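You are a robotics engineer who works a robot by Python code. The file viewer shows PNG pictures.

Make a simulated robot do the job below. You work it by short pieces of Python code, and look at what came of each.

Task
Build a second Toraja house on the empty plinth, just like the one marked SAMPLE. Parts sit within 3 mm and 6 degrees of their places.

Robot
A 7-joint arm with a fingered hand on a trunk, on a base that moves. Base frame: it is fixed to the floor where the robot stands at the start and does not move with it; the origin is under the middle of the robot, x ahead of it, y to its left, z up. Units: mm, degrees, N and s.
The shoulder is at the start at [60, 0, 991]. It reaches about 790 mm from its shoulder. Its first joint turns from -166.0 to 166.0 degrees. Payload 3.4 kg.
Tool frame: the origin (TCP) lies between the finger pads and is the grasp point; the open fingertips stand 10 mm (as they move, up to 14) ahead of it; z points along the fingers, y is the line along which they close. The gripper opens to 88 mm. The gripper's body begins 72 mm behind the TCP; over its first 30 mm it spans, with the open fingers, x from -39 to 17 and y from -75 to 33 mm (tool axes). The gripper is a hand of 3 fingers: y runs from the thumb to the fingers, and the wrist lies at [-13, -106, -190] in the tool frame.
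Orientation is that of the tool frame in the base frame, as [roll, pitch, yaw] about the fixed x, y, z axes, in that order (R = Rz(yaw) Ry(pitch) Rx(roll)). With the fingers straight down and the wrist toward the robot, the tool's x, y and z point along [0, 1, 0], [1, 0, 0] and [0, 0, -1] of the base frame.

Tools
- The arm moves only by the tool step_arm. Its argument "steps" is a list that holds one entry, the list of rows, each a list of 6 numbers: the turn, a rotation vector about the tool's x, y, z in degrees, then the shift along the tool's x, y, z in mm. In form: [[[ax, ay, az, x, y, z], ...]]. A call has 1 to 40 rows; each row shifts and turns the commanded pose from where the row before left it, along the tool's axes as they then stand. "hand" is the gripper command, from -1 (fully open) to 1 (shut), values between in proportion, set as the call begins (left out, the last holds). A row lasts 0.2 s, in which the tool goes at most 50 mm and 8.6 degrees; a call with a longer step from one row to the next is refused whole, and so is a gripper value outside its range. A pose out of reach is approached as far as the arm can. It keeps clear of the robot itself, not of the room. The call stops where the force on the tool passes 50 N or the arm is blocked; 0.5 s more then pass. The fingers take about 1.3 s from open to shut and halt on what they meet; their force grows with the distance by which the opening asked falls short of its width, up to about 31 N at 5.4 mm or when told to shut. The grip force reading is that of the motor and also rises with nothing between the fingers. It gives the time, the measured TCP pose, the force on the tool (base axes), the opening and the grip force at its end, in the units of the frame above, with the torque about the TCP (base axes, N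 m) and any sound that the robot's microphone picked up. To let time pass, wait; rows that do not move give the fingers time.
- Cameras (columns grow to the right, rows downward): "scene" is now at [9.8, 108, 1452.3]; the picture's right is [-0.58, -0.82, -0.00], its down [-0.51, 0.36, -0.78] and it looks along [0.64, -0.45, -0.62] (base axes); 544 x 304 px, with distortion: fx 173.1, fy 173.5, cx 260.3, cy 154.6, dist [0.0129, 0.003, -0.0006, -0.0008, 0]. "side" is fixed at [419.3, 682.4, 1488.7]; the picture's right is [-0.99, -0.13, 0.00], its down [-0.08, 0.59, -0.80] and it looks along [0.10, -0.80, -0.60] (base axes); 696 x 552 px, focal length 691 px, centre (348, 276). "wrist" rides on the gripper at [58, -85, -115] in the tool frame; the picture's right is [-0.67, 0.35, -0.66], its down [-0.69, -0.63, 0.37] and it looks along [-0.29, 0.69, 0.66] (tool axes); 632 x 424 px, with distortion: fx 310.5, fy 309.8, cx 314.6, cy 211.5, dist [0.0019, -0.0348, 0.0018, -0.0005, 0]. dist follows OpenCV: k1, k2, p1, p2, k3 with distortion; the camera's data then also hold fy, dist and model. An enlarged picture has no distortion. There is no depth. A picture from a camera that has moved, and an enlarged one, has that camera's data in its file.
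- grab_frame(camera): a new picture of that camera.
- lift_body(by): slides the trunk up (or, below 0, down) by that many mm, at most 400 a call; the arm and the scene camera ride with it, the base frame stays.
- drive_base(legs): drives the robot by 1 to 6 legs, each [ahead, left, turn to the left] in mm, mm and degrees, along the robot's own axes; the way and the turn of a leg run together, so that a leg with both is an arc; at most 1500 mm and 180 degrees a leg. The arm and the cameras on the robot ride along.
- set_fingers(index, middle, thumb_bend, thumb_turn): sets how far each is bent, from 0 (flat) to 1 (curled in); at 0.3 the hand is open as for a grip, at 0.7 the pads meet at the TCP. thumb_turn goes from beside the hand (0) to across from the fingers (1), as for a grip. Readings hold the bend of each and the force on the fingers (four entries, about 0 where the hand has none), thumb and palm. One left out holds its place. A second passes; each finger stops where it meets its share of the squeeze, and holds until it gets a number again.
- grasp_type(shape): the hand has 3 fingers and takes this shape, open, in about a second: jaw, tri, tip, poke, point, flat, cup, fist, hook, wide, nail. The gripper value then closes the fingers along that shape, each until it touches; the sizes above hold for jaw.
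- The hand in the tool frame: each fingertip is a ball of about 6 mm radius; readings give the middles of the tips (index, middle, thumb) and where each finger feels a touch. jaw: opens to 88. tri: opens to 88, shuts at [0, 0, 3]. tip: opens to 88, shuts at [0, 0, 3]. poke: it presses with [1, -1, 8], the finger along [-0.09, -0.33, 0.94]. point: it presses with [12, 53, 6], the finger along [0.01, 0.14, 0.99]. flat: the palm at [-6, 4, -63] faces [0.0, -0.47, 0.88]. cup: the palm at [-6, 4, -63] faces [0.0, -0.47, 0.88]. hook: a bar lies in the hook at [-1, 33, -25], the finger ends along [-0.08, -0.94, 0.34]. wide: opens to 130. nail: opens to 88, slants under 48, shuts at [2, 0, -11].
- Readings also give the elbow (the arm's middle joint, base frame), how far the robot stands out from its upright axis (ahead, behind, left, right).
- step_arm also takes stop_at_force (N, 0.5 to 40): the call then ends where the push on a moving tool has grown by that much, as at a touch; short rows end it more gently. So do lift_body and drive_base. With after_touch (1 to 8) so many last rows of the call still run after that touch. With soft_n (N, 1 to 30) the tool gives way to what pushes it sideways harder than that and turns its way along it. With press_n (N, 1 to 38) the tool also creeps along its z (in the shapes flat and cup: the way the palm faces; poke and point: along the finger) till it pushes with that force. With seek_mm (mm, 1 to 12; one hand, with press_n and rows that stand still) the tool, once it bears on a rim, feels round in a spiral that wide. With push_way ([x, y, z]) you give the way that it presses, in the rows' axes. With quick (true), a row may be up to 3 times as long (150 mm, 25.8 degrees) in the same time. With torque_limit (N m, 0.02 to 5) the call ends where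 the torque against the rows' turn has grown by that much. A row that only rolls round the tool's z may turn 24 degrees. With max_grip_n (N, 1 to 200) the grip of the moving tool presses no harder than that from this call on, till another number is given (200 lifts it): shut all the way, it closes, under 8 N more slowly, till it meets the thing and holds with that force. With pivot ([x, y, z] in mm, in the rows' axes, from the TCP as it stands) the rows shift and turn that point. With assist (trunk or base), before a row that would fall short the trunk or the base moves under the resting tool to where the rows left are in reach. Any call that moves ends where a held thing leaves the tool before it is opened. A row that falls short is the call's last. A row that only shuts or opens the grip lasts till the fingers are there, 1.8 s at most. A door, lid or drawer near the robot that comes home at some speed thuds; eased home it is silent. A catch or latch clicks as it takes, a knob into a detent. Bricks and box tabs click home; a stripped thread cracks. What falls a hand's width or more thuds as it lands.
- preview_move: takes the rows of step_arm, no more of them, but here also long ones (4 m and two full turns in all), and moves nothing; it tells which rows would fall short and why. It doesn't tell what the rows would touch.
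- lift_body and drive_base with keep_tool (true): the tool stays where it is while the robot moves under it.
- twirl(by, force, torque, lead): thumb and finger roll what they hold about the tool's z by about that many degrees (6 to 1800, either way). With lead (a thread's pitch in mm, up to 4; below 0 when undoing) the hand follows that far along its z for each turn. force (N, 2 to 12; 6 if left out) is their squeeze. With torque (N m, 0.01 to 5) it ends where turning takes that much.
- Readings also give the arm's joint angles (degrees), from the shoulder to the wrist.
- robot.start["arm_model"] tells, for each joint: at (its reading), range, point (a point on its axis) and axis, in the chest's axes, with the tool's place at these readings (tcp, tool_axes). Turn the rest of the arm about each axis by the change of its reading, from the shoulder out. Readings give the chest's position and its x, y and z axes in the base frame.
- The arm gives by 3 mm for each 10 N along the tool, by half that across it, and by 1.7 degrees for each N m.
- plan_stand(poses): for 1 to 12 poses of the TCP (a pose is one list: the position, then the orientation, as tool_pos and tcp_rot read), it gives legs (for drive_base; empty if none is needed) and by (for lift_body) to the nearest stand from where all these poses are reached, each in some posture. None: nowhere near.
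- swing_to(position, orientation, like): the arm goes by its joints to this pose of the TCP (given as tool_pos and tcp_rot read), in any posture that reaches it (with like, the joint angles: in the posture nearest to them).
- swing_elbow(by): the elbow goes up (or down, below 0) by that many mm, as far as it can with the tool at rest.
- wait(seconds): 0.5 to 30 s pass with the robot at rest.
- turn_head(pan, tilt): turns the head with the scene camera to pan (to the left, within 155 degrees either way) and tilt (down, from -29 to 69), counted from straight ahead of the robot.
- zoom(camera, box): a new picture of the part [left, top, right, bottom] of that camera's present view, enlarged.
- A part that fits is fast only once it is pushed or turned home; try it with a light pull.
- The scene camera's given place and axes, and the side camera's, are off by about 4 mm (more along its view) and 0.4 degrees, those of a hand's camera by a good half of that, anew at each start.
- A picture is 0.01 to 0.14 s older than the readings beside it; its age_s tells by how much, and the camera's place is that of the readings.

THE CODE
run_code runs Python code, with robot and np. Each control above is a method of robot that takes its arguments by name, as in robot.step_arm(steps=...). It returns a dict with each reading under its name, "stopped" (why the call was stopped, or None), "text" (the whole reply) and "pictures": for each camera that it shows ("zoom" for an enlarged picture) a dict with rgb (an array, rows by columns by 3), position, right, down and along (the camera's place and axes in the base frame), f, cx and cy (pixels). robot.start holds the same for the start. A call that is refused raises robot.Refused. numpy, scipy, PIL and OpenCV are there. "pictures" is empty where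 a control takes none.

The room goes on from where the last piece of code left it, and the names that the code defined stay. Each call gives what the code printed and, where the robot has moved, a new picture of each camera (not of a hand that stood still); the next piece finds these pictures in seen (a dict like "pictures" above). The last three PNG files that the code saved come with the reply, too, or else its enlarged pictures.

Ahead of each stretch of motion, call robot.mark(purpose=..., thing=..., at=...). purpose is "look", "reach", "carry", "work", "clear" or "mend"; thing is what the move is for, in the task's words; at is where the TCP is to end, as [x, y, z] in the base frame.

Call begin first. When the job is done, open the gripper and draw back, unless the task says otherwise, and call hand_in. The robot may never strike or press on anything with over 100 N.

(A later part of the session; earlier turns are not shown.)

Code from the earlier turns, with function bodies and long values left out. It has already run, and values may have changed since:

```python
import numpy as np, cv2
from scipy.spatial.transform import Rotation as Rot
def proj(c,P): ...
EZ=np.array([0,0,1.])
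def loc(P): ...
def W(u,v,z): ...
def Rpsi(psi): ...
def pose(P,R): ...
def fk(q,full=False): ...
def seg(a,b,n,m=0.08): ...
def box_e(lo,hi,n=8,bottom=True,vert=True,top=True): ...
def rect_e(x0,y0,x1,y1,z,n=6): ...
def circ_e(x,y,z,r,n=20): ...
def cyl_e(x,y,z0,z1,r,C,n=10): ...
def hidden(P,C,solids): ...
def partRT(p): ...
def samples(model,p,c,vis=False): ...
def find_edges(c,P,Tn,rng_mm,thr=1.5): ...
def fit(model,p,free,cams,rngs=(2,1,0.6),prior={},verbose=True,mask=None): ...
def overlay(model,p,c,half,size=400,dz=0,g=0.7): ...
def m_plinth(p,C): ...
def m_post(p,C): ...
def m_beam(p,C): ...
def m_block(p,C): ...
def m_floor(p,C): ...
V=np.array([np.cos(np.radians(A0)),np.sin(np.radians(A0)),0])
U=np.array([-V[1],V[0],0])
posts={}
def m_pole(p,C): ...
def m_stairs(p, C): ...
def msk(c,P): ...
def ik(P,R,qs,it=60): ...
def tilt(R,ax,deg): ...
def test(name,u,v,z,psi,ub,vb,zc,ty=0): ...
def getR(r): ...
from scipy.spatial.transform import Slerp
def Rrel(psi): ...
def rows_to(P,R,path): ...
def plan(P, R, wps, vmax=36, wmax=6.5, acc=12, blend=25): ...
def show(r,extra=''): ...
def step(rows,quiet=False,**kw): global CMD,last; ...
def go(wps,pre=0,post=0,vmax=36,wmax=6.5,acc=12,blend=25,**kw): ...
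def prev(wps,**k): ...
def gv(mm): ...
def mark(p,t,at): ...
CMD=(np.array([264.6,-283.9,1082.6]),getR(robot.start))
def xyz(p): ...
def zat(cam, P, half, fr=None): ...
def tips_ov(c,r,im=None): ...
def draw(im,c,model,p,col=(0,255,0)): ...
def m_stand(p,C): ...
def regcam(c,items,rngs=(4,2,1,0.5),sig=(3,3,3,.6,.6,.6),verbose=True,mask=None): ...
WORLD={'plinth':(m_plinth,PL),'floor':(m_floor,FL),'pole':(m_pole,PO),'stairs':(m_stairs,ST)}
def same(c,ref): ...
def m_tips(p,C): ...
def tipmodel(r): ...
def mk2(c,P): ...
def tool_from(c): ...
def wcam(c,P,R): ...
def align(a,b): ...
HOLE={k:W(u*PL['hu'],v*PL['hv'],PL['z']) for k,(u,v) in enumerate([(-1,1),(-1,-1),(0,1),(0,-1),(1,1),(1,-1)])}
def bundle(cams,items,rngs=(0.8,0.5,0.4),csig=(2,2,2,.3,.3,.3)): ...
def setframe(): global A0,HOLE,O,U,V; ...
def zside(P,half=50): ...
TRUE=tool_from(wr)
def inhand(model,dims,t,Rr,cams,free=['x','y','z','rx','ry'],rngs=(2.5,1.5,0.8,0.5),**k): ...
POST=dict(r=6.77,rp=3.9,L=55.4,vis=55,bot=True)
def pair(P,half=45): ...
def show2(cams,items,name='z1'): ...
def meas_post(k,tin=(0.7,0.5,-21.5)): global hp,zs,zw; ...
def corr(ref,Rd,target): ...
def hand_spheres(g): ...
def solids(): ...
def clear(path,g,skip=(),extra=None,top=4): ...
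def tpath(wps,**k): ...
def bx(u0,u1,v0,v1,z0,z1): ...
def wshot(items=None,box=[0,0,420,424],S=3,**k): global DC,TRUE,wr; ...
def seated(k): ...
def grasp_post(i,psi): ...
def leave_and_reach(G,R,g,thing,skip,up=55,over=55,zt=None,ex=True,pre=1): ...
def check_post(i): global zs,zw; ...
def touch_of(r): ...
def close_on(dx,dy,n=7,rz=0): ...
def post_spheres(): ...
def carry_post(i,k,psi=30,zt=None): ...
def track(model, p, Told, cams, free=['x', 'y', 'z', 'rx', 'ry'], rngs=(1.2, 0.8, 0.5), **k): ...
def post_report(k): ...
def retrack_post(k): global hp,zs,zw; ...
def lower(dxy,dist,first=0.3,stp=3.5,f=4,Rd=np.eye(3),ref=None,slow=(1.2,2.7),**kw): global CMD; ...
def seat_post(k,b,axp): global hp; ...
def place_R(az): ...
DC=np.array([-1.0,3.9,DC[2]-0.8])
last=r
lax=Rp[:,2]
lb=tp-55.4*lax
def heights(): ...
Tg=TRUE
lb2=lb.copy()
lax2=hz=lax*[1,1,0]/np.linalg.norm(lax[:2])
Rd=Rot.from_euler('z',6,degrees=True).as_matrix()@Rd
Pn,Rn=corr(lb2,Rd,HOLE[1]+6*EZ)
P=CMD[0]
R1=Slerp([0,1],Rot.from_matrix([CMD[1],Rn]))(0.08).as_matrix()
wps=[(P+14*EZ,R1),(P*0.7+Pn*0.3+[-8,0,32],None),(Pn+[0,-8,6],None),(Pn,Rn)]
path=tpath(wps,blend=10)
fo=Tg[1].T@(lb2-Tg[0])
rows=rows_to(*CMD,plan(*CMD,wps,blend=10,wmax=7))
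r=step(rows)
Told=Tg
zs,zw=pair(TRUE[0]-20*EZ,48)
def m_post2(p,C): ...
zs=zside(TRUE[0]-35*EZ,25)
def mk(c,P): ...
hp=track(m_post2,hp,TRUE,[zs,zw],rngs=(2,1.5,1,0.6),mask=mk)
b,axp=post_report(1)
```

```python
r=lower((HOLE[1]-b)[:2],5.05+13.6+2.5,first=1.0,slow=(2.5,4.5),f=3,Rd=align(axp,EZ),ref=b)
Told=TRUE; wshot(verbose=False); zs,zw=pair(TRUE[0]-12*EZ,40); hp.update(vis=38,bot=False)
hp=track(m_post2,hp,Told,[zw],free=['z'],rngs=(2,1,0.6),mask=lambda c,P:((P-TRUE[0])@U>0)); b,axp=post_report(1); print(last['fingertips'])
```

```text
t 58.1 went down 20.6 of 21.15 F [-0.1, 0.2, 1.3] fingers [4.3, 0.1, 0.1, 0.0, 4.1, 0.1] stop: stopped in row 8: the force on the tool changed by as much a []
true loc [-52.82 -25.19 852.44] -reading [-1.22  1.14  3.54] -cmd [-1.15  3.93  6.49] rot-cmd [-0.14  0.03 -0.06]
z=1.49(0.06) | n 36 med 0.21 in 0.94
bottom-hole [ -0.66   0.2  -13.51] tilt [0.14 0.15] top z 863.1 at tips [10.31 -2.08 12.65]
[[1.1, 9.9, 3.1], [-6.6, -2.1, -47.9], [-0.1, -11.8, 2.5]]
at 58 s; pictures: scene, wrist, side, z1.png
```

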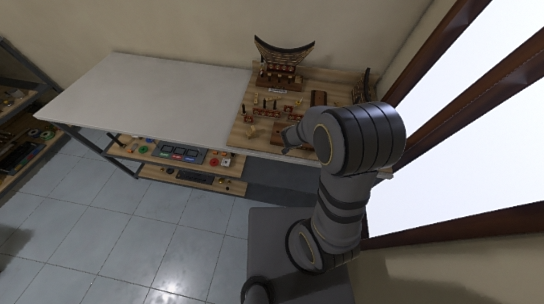

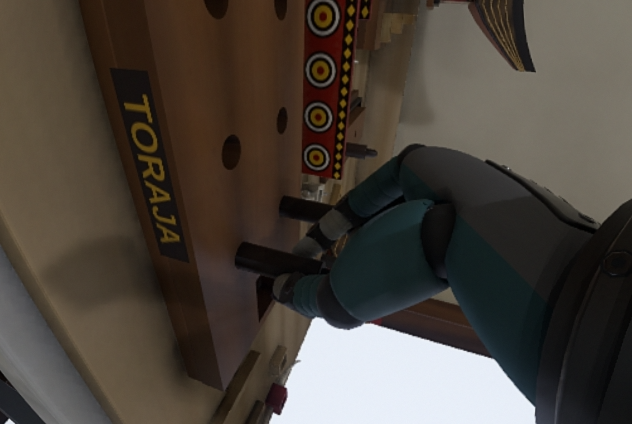

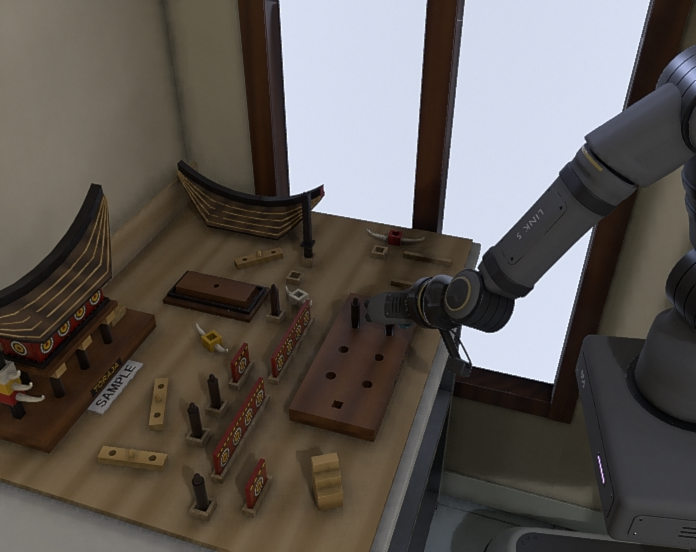

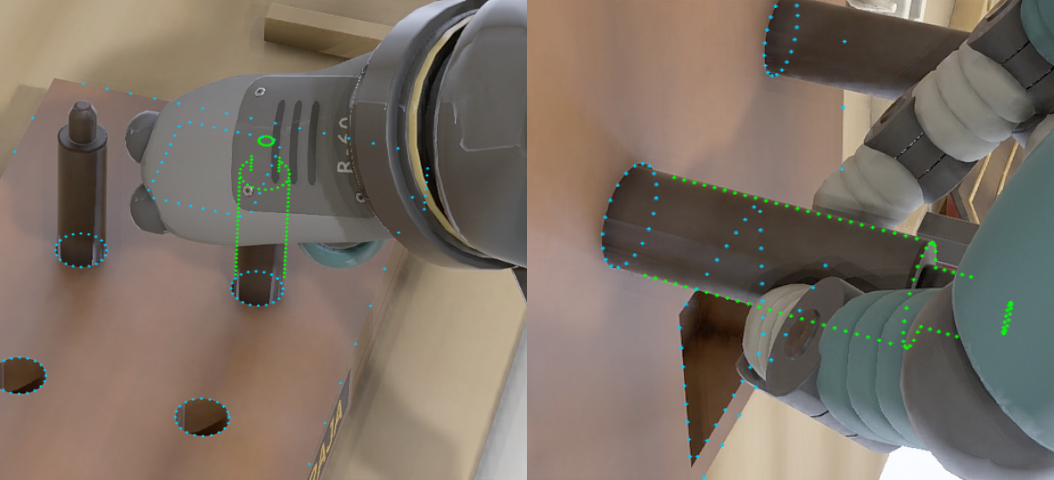

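```python
seated(1)
def grasp_post(i,psi):
    R=Rrel(psi); return xyz(posts[i])*[1,1,0]+[0,0,851.1-9.5]-R@np.array([0.4,-0.8,3]),R
G,R=grasp_post(4,10); Gc=G-DC; P=CMD[0]
wps=[(P-CMD[1][:,2]*30,CMD[1]),(P+U*25+EZ*58,None),(Gc+EZ*58-V*20,R),(Gc+EZ*30,R),(Gc,R)]
c=clear(tpath(wps,blend=18),30,skip=('st4',))
mark('reach','post',Gc)
r=go(wps,pre=1,blend=18,hand=gv(32)); print(r['joint angles'],r['fingertips'])
def check_post(i):
    global zs,zw
    wshot(); q=TRUE[1].T@(xyz(posts[i])-9.5*EZ-TRUE[0]); print('post in tool',q)
    zs,zw=pair(xyz(posts[i])-15*EZ); tr=dict(tool_pos=TRUE[0],tcp_rot=pose(*TRUE)[3:],fingertips=last['fingertips'])
    show2([zs,zw],[(m_post,posts[i]),(m_tips,tipmodel(tr))]); return q
q=check_post(4)
```

```text
clear: p4 7.4 (34/36 s44), P1 8.1 (0/36 s44), P0 15.7 (0/36 s27), LW1 19.1 (35/36 s41)
t 62.4 pos [632.7, -117.0, 842.5] loc [-60.27 159.02 842.5 ] rot [-179.7, 0.0, 88.7] F [-0.1, -1.0, -0.6] gap 31.9 grip 0.0 stop: None err [0.74 3.25 4.39] [ 0.01  0.3  -0.05]
   > joints allow a turn about the tool's z of: [90.0, -60.0]
[25.9, 43.1, 15.7, 78.5, -2.3, 23.8, -14.6] [[0.1, 21.9, 2.6], [-5.9, -3.0, -40.0], [0.0, -22.4, 1.9]]
cam d [-0.45 -0.65  0.03  0.08  0.01  0.03] sd [0.05 0.06 0.03 0.02 0.02 0.01] n 749 med 0.10 in 0.88
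true loc [-59.05 157.32 844.59] -reading [-1.43  1.53  2.09] -cmd [-0.68  4.78  6.48] rot-cmd [ 0.05  0.23 -0.03]
post in tool [-0.47 -1.23  2.86]
at 62 s; pictures: scene, wrist, side, z1.png
```

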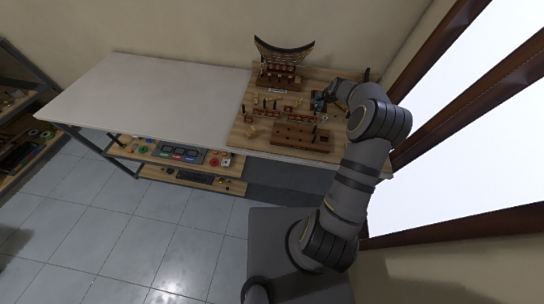

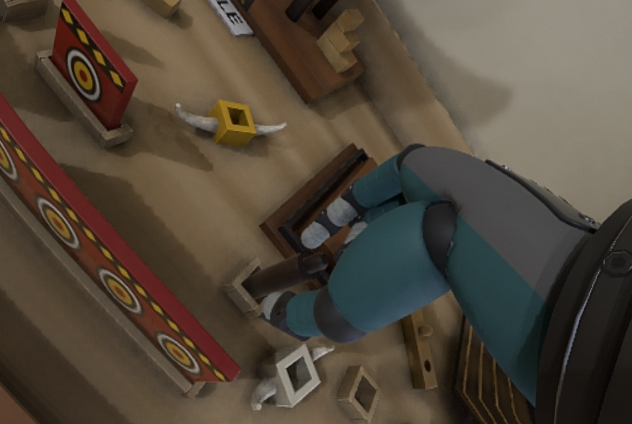

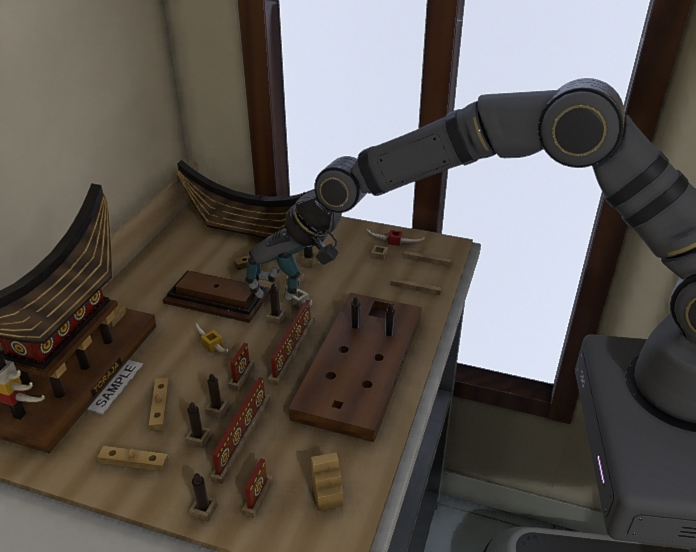

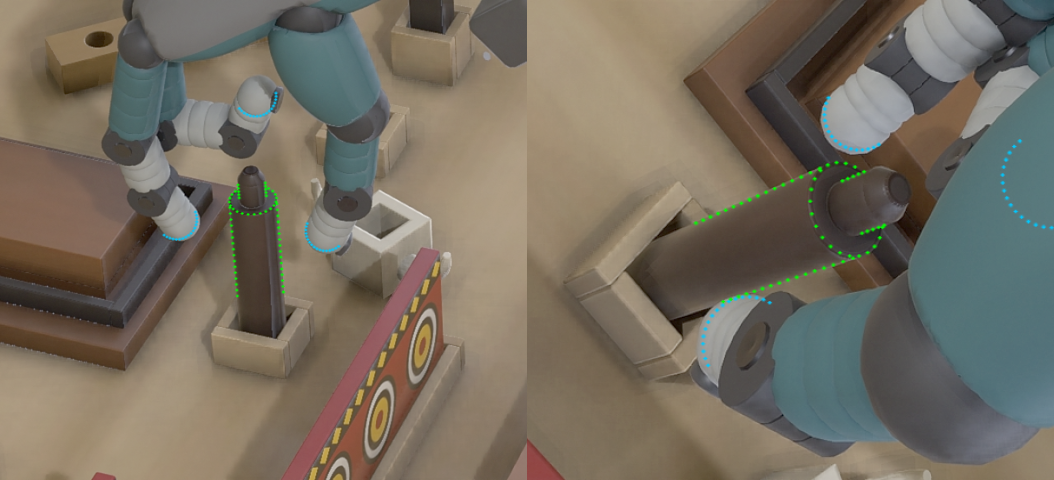

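```python
def post_spheres(): return np.array([[0,0,z,7] for z in (15,25,35,43)],float)
def carry_post(i,k,psi=30,zt=908):
    global hp,Tg
    WORLD.pop('p%d'%i,None); Tg=TRUE
    hp=dict(POST); hp.update(x=0,y=0,z=0,rx=0,ry=0,yaw=0,R0=np.eye(3),t0=xyz(posts[i]))
    ft=TRUE[1].T@(xyz(posts[i])-55.4*EZ-TRUE[0])
    Rh=Rrel(psi); T0=HOLE[k]+EZ*5-Rh@ft-DC
    P=CMD[0]; zt=zt-DC[2]
    a=np.r_[P[:2],zt]; b=np.r_[T0[:2],zt]
    wps=[(P+20*EZ,CMD[1]),(a,None),(b,None),(T0+12*EZ,Rh),(T0,Rh)]
    c=clear(tpath(wps,blend=18),12,skip=('st%d'%i,'plinth','table'),extra=post_spheres())
    if c<3: print('NOT RUN'); return
    mark('carry','post',T0-19*EZ)
    return go(wps,blend=18)
def hover_post(k):
    global hp,zs,zw
    wshot(verbose=False); zs,zw=pair(TRUE[0]-20*EZ,45); hp=track(m_post2,hp,Tg,[zs,zw],rngs=(3,2,1,0.6)); print(last['fingertips'],last['finger forces']); return post_report(k)
def pinch_ok(r):
    tc=touch_of(r); return bool(tc) and tc[0] is not None and tc[2] is not None and abs(tc[0][0]-tc[2][0])<3 and abs(tc[0][0]+tc[2][0])<4
r=close_on(0,0,5)
if pinch_ok(r) and carry_post(4,2): b,axp=hover_post(2)
```

```text
t 64.3 pos [632.7, -116.9, 842.4] loc [-60.18 159.   842.4 ] rot [-179.7, 0.0, 88.7] F [0.7, 0.0, 0.7] gap 9.1 grip 4.8 stop: None err [0.74 3.35 4.29] [ 0.01  0.3  -0.05]
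   > mean force: [0.09, -0.01, -0.06]
   > touch: [[-0.6, 5.2, 3.7], -, [-0.6, -8.3, 2.3]]
   > joints allow a turn about the tool's z of: [90.0, -60.0]
[[1.4, 9.6, 4.7], [-6.4, -2.8, -45.4], [0.3, -13.2, 1.7]] [4.8, 0.1, 0.0, 0.0, 4.7, 0.0]
clear: LW1 17.2 (14/29 s68), floor 27.0 (0/29 s68), white 33.5 (0/29 s68), P0 37.2 (22/29 s68)
t 66.8 pos [515.7, -33.0, 872.0] loc [ -0.71  27.88 872.  ] rot [179.7, -0.2, 108.8] F [-0.6, -0.2, -0.9] gap 9.1 grip 5.2 stop: None err [0.31 2.88 3.46] [ 0.29 -0.22  0.05]
   > touch: [[-0.3, 6.4, 4.0], -, [0.4, -8.1, 1.8]]
   > joints allow a turn about the tool's z of: [20.0, -130.0]
true loc [  0.25  26.87 875.13] -reading [-0.8   1.14  3.13] -cmd [-0.5   4.02  6.59] rot-cmd [ 0.27 -0.14  0.12]
x=-0.23(0.03) y=0.15(0.05) z=0.01(0.07) rx=-0.06(0.10) ry=0.94(0.06) | n 200 med 0.16 in 0.80
[[1.4, 9.6, 4.7], [-6.4, -1.0, -47.7], [0.3, -13.2, 1.7]] [4.5, 0.0, 0.0, 0.0, 4.6, 0.0]
bottom-hole [-0.79 -0.85  5.12] tilt [0.49 0.08] top z 881.8 at tips [-0.38 -1.84 20.35]
at 67 s; pictures: scene, wrist, side, z1.png
```

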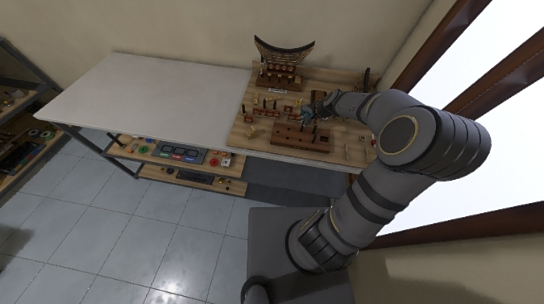

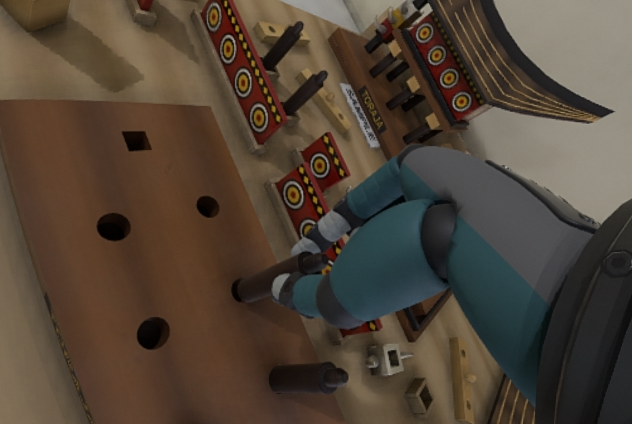

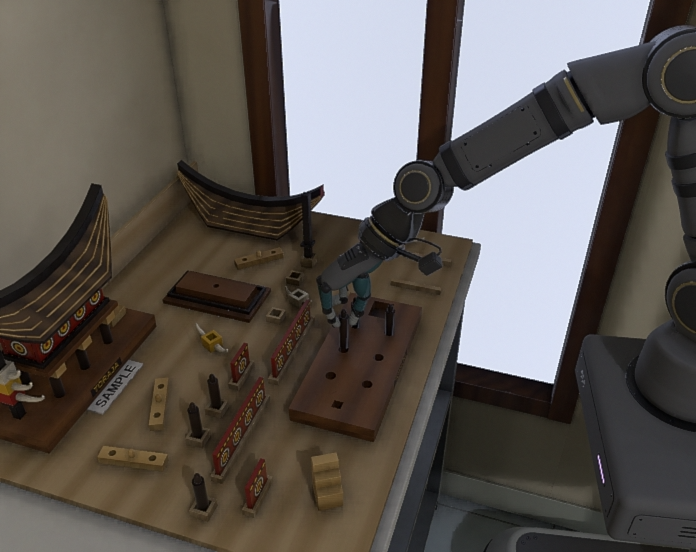

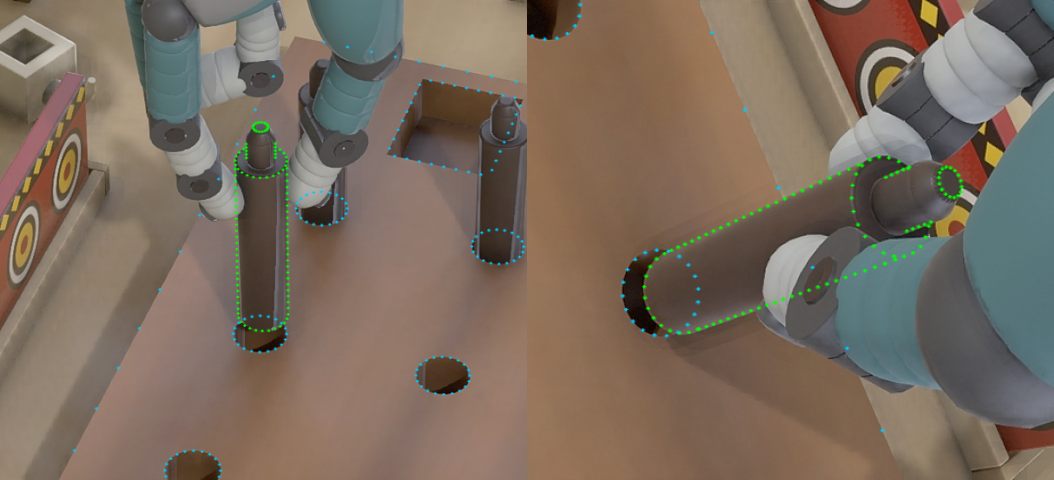

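```python
def seat_post(k,b,axp):
    global hp,zs,zw
    r=lower((HOLE[k]-b)[:2],b[2]-HOLE[k][2]+13.6+1.8,first=1.0,slow=(2.5,4.5),stp=4,f=3,Rd=align(axp,EZ),ref=b)
    Told=TRUE; wshot(verbose=False); zs,zw=pair(TRUE[0]-12*EZ,40); hp.update(vis=38,bot=False)
    hp=track(m_post2,hp,Told,[zs,zw],rngs=(2,1,0.6)); b,axp=post_report(k)
    ok=abs(b[2]+55.4-863.1)<0.8 and np.linalg.norm((b-HOLE[k])[:2])<1.5
    if ok: seated(k)
    return ok
def next_post(i,psi):
    G,R=grasp_post(i,psi)
    r=leave_and_reach(G,R,32,'post',('st%d'%i,),up=42,over=50)
    return check_post(i) if r else None
if seat_post(2,b,axp): q=next_post(3,15)
```

```text
t 69.4 went down 19.0 of 20.51590673564058 F [-0.2, 0.5, 1.5] fingers [5.0, 0.1, 0.0, 0.0, 5.0, 0.1] stop: stopped in row 8: the force on the tool changed by as much a []
true loc [  1.27  27.5  855.74] -reading [-0.29  0.01  2.74] -cmd [-0.06  4.12  6.2 ] rot-cmd [ 0.22 -0.16  0.1 ]
x=-0.07(0.03) y=0.13(0.04) z=0.66(0.07) rx=-0.95(0.14) ry=-0.25(0.09) | n 167 med 0.10 in 0.83
bottom-hole [  0.89  -0.62 -13.61] tilt [-0.58  0.85] top z 863.0 at tips [-0.69 -1.78 19.68]
clear: P2 7.2 (0/33 s44), p3 8.4 (31/33 s44), LW2 19.0 (32/33 s41), p2 31.2 (32/33 s9)
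t 74.0 pos [669.7, 78.7, 840.8] loc [138.88 157.14 840.8 ] rot [179.8, -0.1, 93.9] F [0.0, -0.2, 0.3] gap 30.4 grip 0.1 stop: None err [-0.03  3.83  2.4 ] [ 0.11 -0.19  0.15]
   > joints allow a turn about the tool's z of: [60.0, -50.0]
cam d [-0.61  1.1  -0.59  0.09  0.01 -0.07] sd [0.06 0.04 0.03 0.01 0.02 0.01] n 747 med 0.09 in 0.90
true loc [138.79 155.99 844.28] -reading [-1.14  0.13  3.48] -cmd [-1.16  3.97  5.88] rot-cmd [ 0.09 -0.24  0.25]
post in tool [0.47 0.3  2.73]
at 74 s; pictures: scene, wrist, side, z1.png
```

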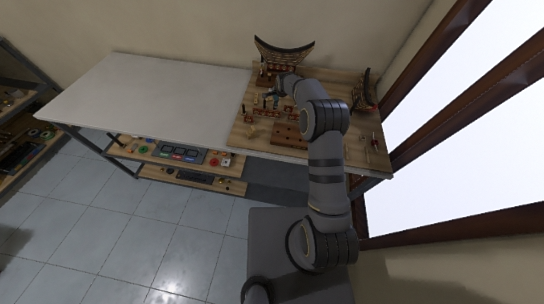

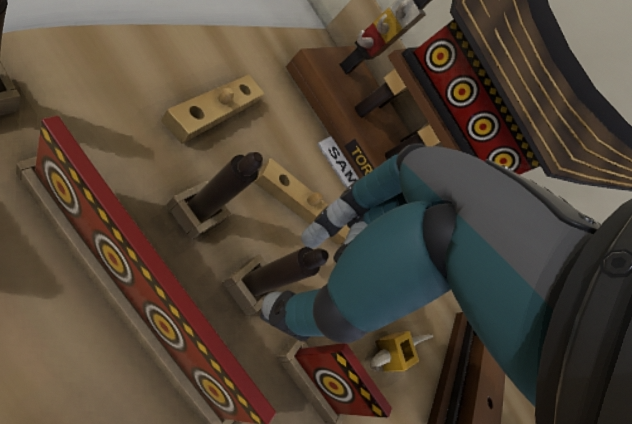

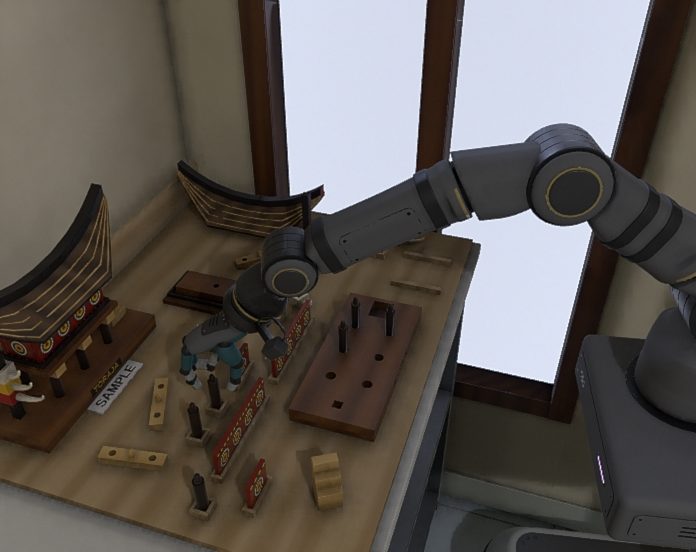

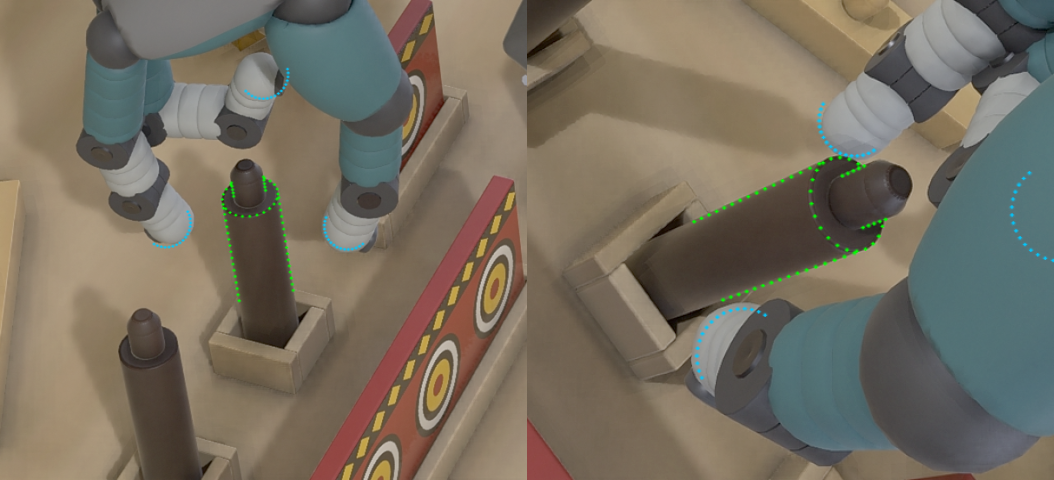

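```python
r=close_on(0,0,5)
if pinch_ok(r) and carry_post(3,3): b,axp=hover_post(3)
```

```text
t 75.5 pos [669.8, 78.7, 840.9] loc [138.9  157.23 840.9 ] rot [179.8, -0.2, 93.9] F [1.0, 0.3, -0.4] gap 10.4 grip 5.0 stop: None err [0.07 3.83 2.5 ] [ 0.21 -0.19  0.15]
   > mean force: [0.08, 0.06, 0.1]
   > touch: [[0.9, 4.6, 2.5], -, [0.1, -8.6, 2.8]]
   > joints allow a turn about the tool's z of: [60.0, -50.0]
[[0.4, 8.7, 2.5], [-7.8, -3.3, -43.2], [-0.6, -12.7, 2.0]] [4.7, 0.0, 0.0, 0.1, 4.4, 0.0]
clear: P2 17.6 (30/39 s68), LW2 17.6 (14/39 s68), LW1 26.9 (17/39 s68), p2 31.1 (0/39 s11)
t 78.6 pos [464.5, -24.0, 871.6] loc [ -1.87 -24.09 871.6 ] rot [-179.8, 0.1, 108.9] F [-0.2, 0.1, 0.1] gap 10.4 grip 5.0 stop: None err [0.19 2.21 2.6 ] [-0.16  0.16  0.15]
   > touch: [[0.4, 4.8, 2.9], -, [-0.1, -7.1, 2.5]]
   > joints allow a turn about the tool's z of: [10.0, -180.0]
true loc [ -1.07 -25.25 875.32] -reading [-0.98  1.01  3.72] -cmd [-0.79  3.22  6.32] rot-cmd [-0.05  0.08  0.08]
x=-2.31(0.03) y=0.06(0.05) z=0.25(0.06) rx=-0.75(0.09) ry=0.35(0.07) | n 200 med 0.17 in 0.76
[[0.4, 8.7, 2.5], [-7.1, -2.4, -46.5], [-0.6, -12.7, 2.0]] [4.7, 0.1, 0.0, 0.0, 4.7, 0.0]
bottom-hole [-2.09 -2.11  5.71] tilt [0.44 1.02] top z 882.4 at tips [ 0.33 -2.26 19.96]
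at 79 s; pictures: scene, wrist, side, z1.png
```

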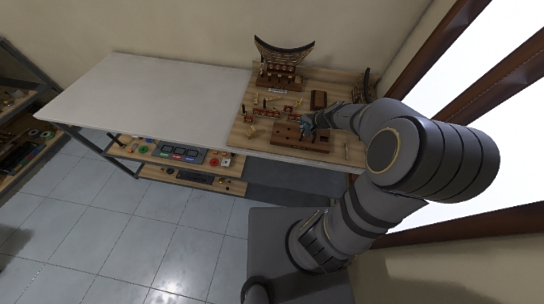

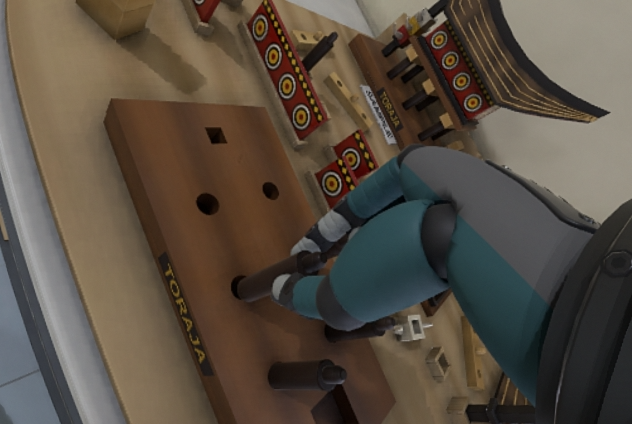

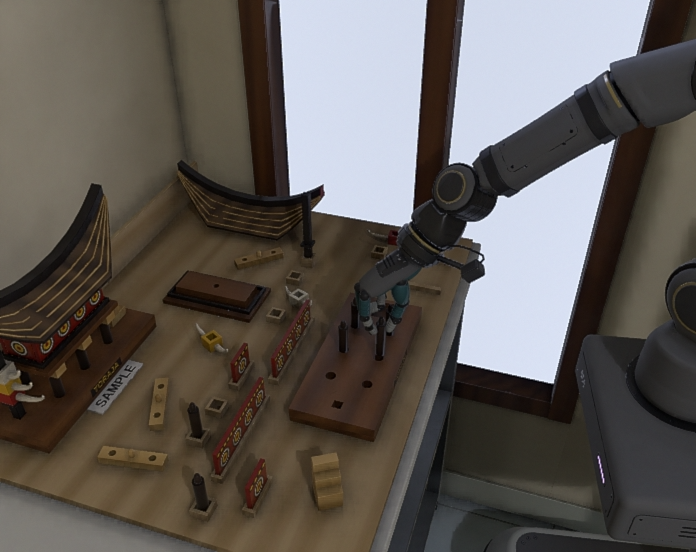

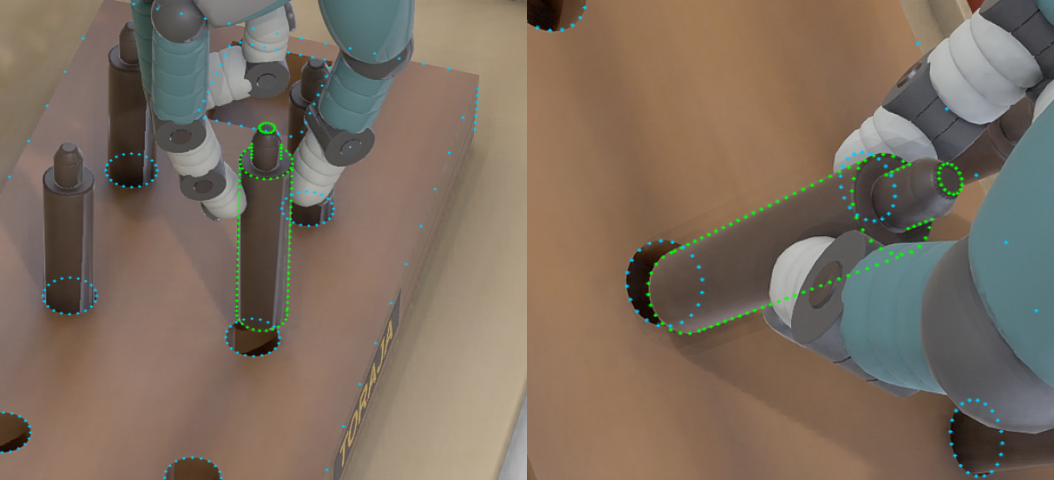

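```python
def grasp_post(i,psi):
    R=Rrel(psi); return xyz(posts[i])*[1,1,0]+[0,0,851.1-9.5]-R@np.array([0.2,-2.0,3]),R
if seat_post(3,b,axp): q=next_post(2,22)
```

```text
t 80.9 went down 18.4 of 21.11327623781406 F [-0.9, 1.0, 2.6] fingers [4.6, 0.0, 0.0, 0.0, 4.6, 0.0] stop:  []
true loc [  0.82 -23.76 855.72] -reading [-0.95  0.97  2.52] -cmd [-0.67  3.52  7.8 ] rot-cmd [-0.09  0.    0.06]
x=-0.13(0.03) y=0.06(0.05) z=0.27(0.07) rx=-0.64(0.17) ry=-0.39(0.10) | n 168 med 0.13 in 0.80
bottom-hole [  0.56  -0.21 -13.65] tilt [-0.61  0.56] top z 863.0 at tips [ 0.09 -2.23 19.69]
clear: P3 7.0 (0/43 s44), p2 7.2 (41/43 s44), P2 8.4 (0/43 s23), LW2 20.9 (42/43 s41)
t 85.4 pos [680.6, 130.0, 839.1] loc [191.33 157.82 839.1 ] rot [-179.9, 0.0, 100.9] F [-0.9, 0.4, -0.1] gap 31.9 grip 0.0 stop: None err [-1.03  3.25  2.3 ] [-0.02  0.1   0.15]
   > joints allow a turn about the tool's z of: [50.0, -40.0]
cam d [-2.36  1.04  0.71  0.08  0.16  0.13] sd [0.09 0.07 0.04 0.02 0.02 0.02] n 488 med 0.09 in 0.92
true loc [191.94 157.27 842.48] -reading [-0.42  0.71  3.38] -cmd [-1.45  3.95  5.68] rot-cmd [ 0.03 -0.09  0.06]
post in tool [-0.37 -1.32  0.88]
at 85 s; pictures: scene, wrist, side, z1.png
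```

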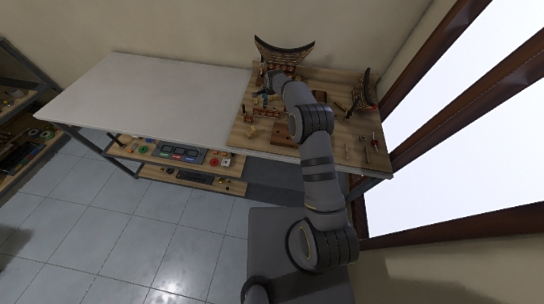

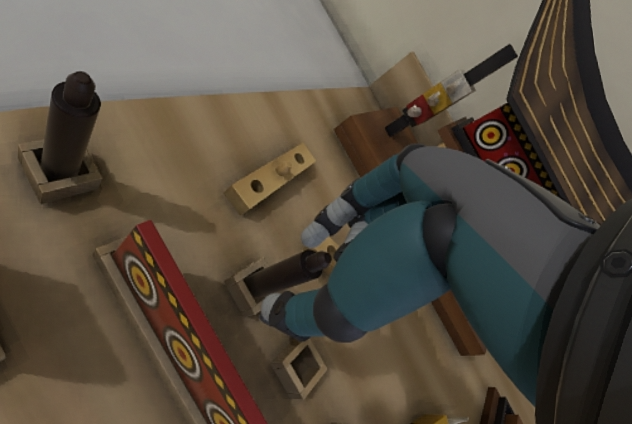

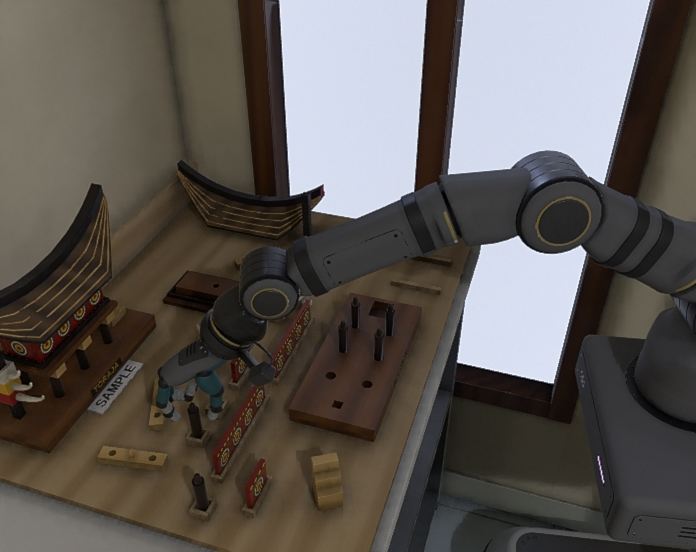

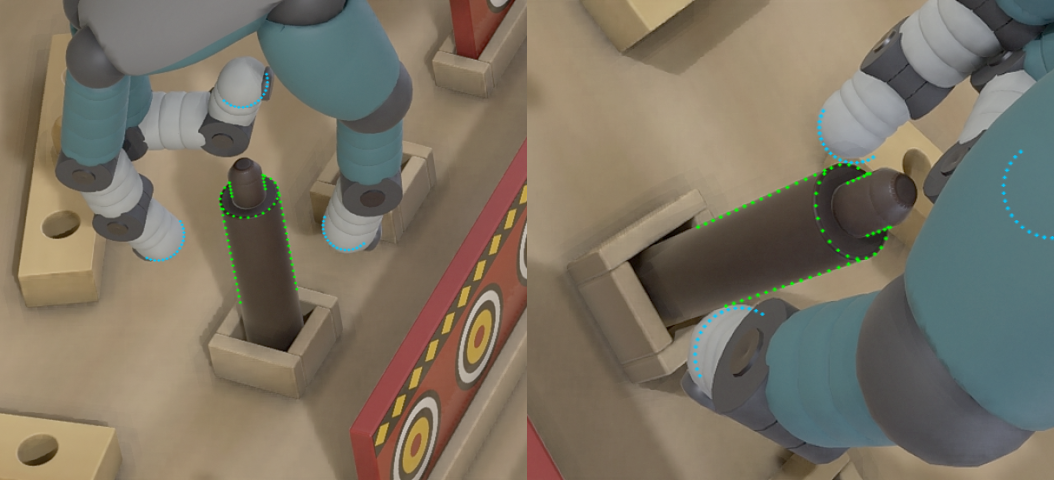

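```python
r=close_on(0,0,5)
if pinch_ok(r) and carry_post(2,4): b,axp=hover_post(4)
```

```text
t 87.2 pos [680.9, 129.5, 838.9] loc [190.89 158.21 838.9 ] rot [-179.9, 0.0, 100.9] F [-0.2, -0.4, -0.5] gap 10.3 grip 3.2 stop: None err [-0.73  2.75  2.1 ] [-0.02  0.1   0.15]
   > mean force: [-0.03, 0.12, 0.03]
   > touch: [[0.0, 6.7, 3.4], -, [0.6, -7.0, 3.0]]
   > joints allow a turn about the tool's z of: [50.0, -40.0]
[[0.6, 11.0, 2.9], [-7.0, -2.5, -45.5], [0.5, -12.4, 2.9]] [2.9, 0.0, 0.0, 0.2, 3.1, 0.0]
clear: LW2 17.2 (16/35 s68), st3 33.9 (0/35 s68), b1 36.8 (0/35 s68), P2 37.9 (34/35 s43)
t 90.0 pos [526.9, 20.7, 871.7] loc [ 54.14  28.39 871.7 ] rot [179.9, -0.1, 108.9] F [0.7, -0.1, 0.5] gap 7.5 grip 2.9 stop: None err [-0.31  2.03  4.34] [ 0.13 -0.06  0.15]
   > touch: [[-0.3, 7.1, 4.4], -, [-0.5, -7.3, 3.2]]
   > joints allow a turn about the tool's z of: [10.0, -130.0]
true loc [ 55.44  27.8  874.36] -reading [-0.33  1.39  2.66] -cmd [-0.64  3.41  7.01] rot-cmd [ 0.07 -0.19  0.17]
x=1.34(0.04) y=0.34(0.04) z=0.06(0.06) rx=-0.33(0.08) ry=2.69(0.06) | n 199 med 0.15 in 0.76
[[1.1, 10.6, 3.7], [-7.0, -2.5, -45.5], [0.5, -12.4, 2.9]] [3.2, 0.0, 0.0, 0.0, 3.2, 0.0]
bottom-hole [-0.28 -0.64  6.44] tilt [2.51 0.68] top z 883.0 at tips [-0.2  -1.24 18.29]
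at 90 s; pictures: scene, wrist, side, z1.png
```

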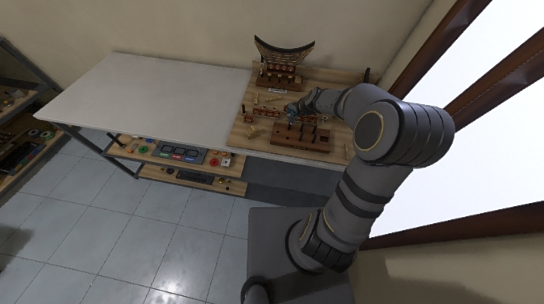

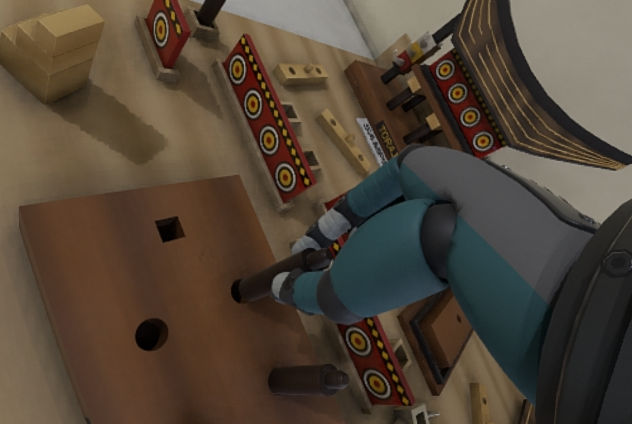

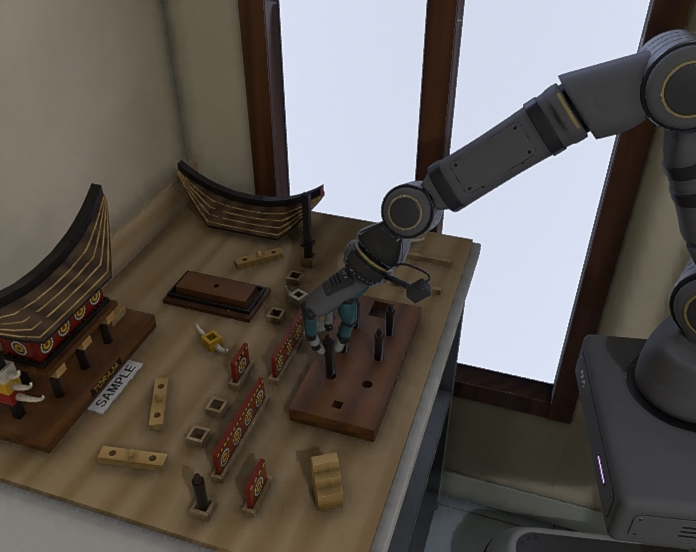

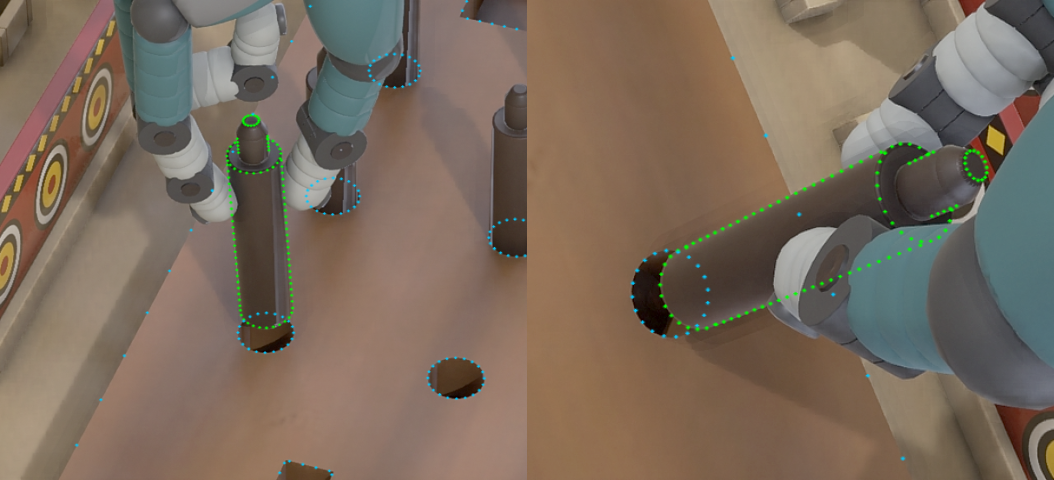

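```python
dz=DC[2]
if seat_post(4,b,axp):
    if not last['stopped']: DC[2]=6.4
    q=next_post(1,32)
```

```text
t 92.0 went down 20.5 of 21.841726400933364 F [0.5, 0.6, 3.0] fingers [3.6, 0.0, 0.0, 0.2, 3.5, 0.0] stop:  []
true loc [ 54.75  26.33 853.59] -reading [-0.81  1.19  2.39] -cmd [-0.45  2.93  8.02] rot-cmd [ 0.14 -0.16  0.23]
x=0.23(0.04) y=-0.11(0.04) z=0.71(0.08) rx=-0.31(0.13) ry=-0.01(0.14) | n 167 med 0.15 in 0.75
bottom-hole [  0.46  -0.78 -13.68] tilt [-0.02  0.22] top z 863.0 at tips [-0.49 -1.01 17.59]
clear: p1 7.2 (38/40 s44), P4 8.8 (0/40 s44), SW2 22.8 (39/40 s41), plinth 29.1 (0/40 s44)
t 96.4 pos [645.1, 232.5, 841.3] loc [284.93 103.01 841.3 ] rot [179.9, 0.0, 111.0] F [-0.5, -0.7, -0.3] gap 28.7 grip 0.0 stop: None err [0.55 4.07 3.1 ] [ 0.04 -0.09  0.25]
   > joints allow a turn about the tool's z of: [60.0, -40.0]
cam d [-0.76  0.75 -0.45  0.21  0.    0.11] sd [0.11 0.1  0.11 0.03 0.03 0.03] n 351 med 0.09 in 0.88
true loc [283.71 101.43 844.24] -reading [-1.78 -0.89  2.94] -cmd [-1.23  3.18  6.04] rot-cmd [ 0.24 -0.2   0.31]
post in tool [-0.31 -1.37  2.79]
at 96 s; pictures: scene, wrist, side, z1.png
```

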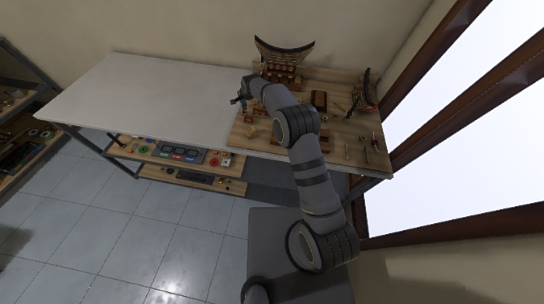

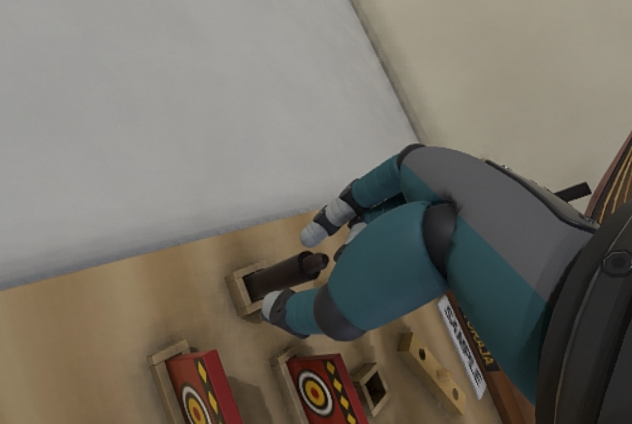

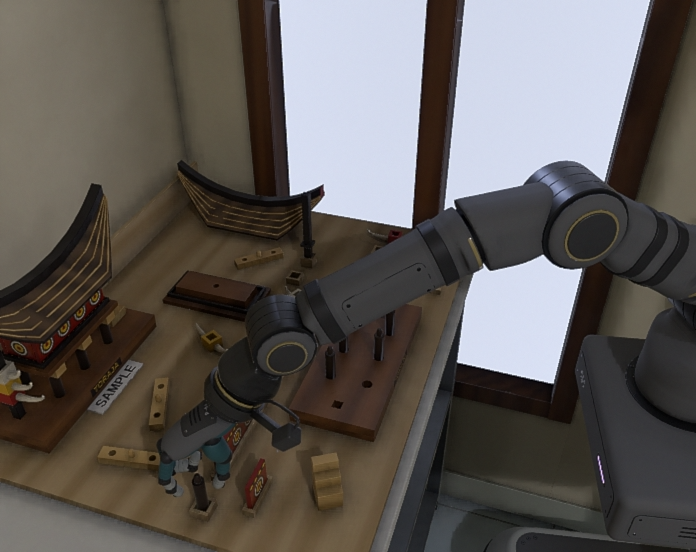

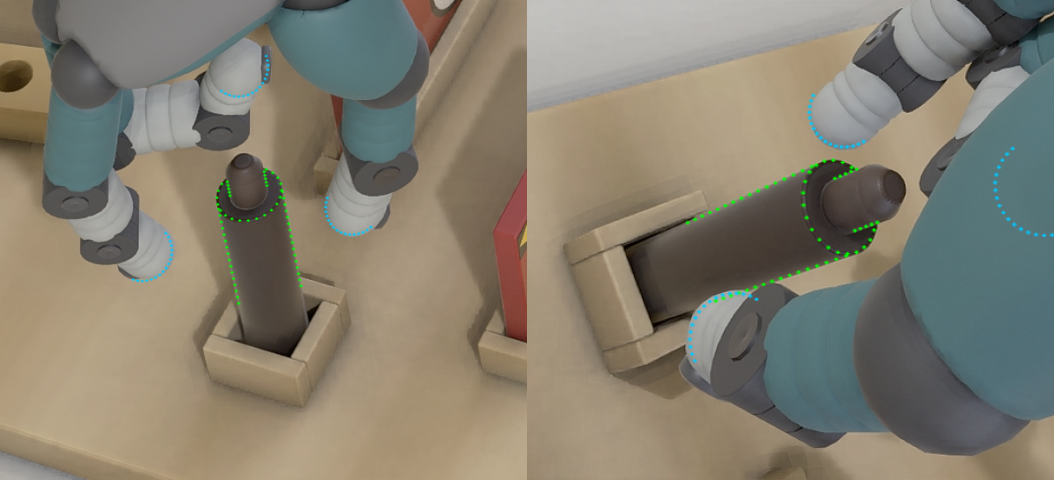

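```python
r=close_on(0,0,5)
if pinch_ok(r) and carry_post(1,5,zt=912):
    b,axp=hover_post(5); DCfree=DC.copy()
    if np.linalg.norm((b-HOLE[5])[:2])<3.5 and 3<b[2]-HOLE[5][2]<8: print('seated',seat_post(5,b,axp))
```

```text
t 98.1 pos [645.1, 232.1, 841.4] loc [284.54 103.09 841.4 ] rot [179.9, 0.0, 111.0] F [-0.1, -0.5, -0.1] gap 3.9 grip 5.3 stop: None err [0.55 3.67 3.2 ] [ 0.04 -0.09  0.25]
   > mean force: [0.22, -0.03, -0.08]
   > touch: [[0.6, 5.7, 4.0], -, [0.1, -8.1, 4.0]]
   > joints allow a turn about the tool's z of: [60.0, -40.0]
[[2.1, 9.0, 3.7], [-7.2, -2.5, -45.6], [-0.1, -11.6, 2.9]] [6.4, 0.1, 0.1, 0.0, 6.5, 0.0]
clear: P4 19.7 (43/44 s24), SW2 25.4 (16/44 s68), LW2 29.0 (12/44 s68), stLW2 33.7 (0/44 s68)
t 101.4 pos [476.6, 31.7, 872.7] loc [ 55.12 -23.09 872.7 ] rot [-179.8, 0.0, 109.2] F [-0.7, -0.3, -0.3] gap 4.2 grip 5.0 stop: None err [0.2  2.04 3.8 ] [-0.07  0.19  0.45]
   > touch: [[0.8, 5.9, 3.4], -, [1.3, -7.5, 3.5]]
   > joints allow a turn about the tool's z of: [0.0, -180.0]
true loc [ 56.61 -24.1  875.86] -reading [-0.71  1.66  3.16] -cmd [-0.5   3.7   6.95] rot-cmd [-0.1   0.1   0.33]
x=0.18(0.03) y=0.43(0.04) z=0.22(0.05) rx=0.55(0.07) ry=1.16(0.06) | n 198 med 0.16 in 0.76
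[[1.3, 8.9, 4.9], [-6.6, -2.6, -47.7], [1.1, -12.4, 2.5]] [6.6, 0.1, 0.1, 0.0, 6.6, 0.0]
bottom-hole [-0.27  1.43  6.16] tilt [ 1.46 -0.26] top z 882.8 at tips [ 0.42 -1.55 20.06]
t 103.9 went down 19.7 of 21.558464924617763 F [0.7, -0.4, 1.7] fingers [6.9, 0.0, 0.0, 0.1, 6.4, 0.1] stop: stopped in row 8: the force on the tool changed by as much a []
true loc [ 54.92 -25.55 855.79] -reading [-0.85  1.18  2.79] -cmd [-1.28  3.53  6.58] rot-cmd [0.11 0.04 0.32]
x=-0.03(0.05) y=0.09(0.04) z=0.40(0.08) rx=-0.71(0.15) ry=-0.14(0.11) | n 161 med 0.14 in 0.74
bottom-hole [ -0.64  -0.59 -13.56] tilt [-0.18  0.5 ] top z 863.1 at tips [ 0.18 -1.6  19.66]
seated True
at 104 s; pictures: scene, wrist, side, z1.png
```

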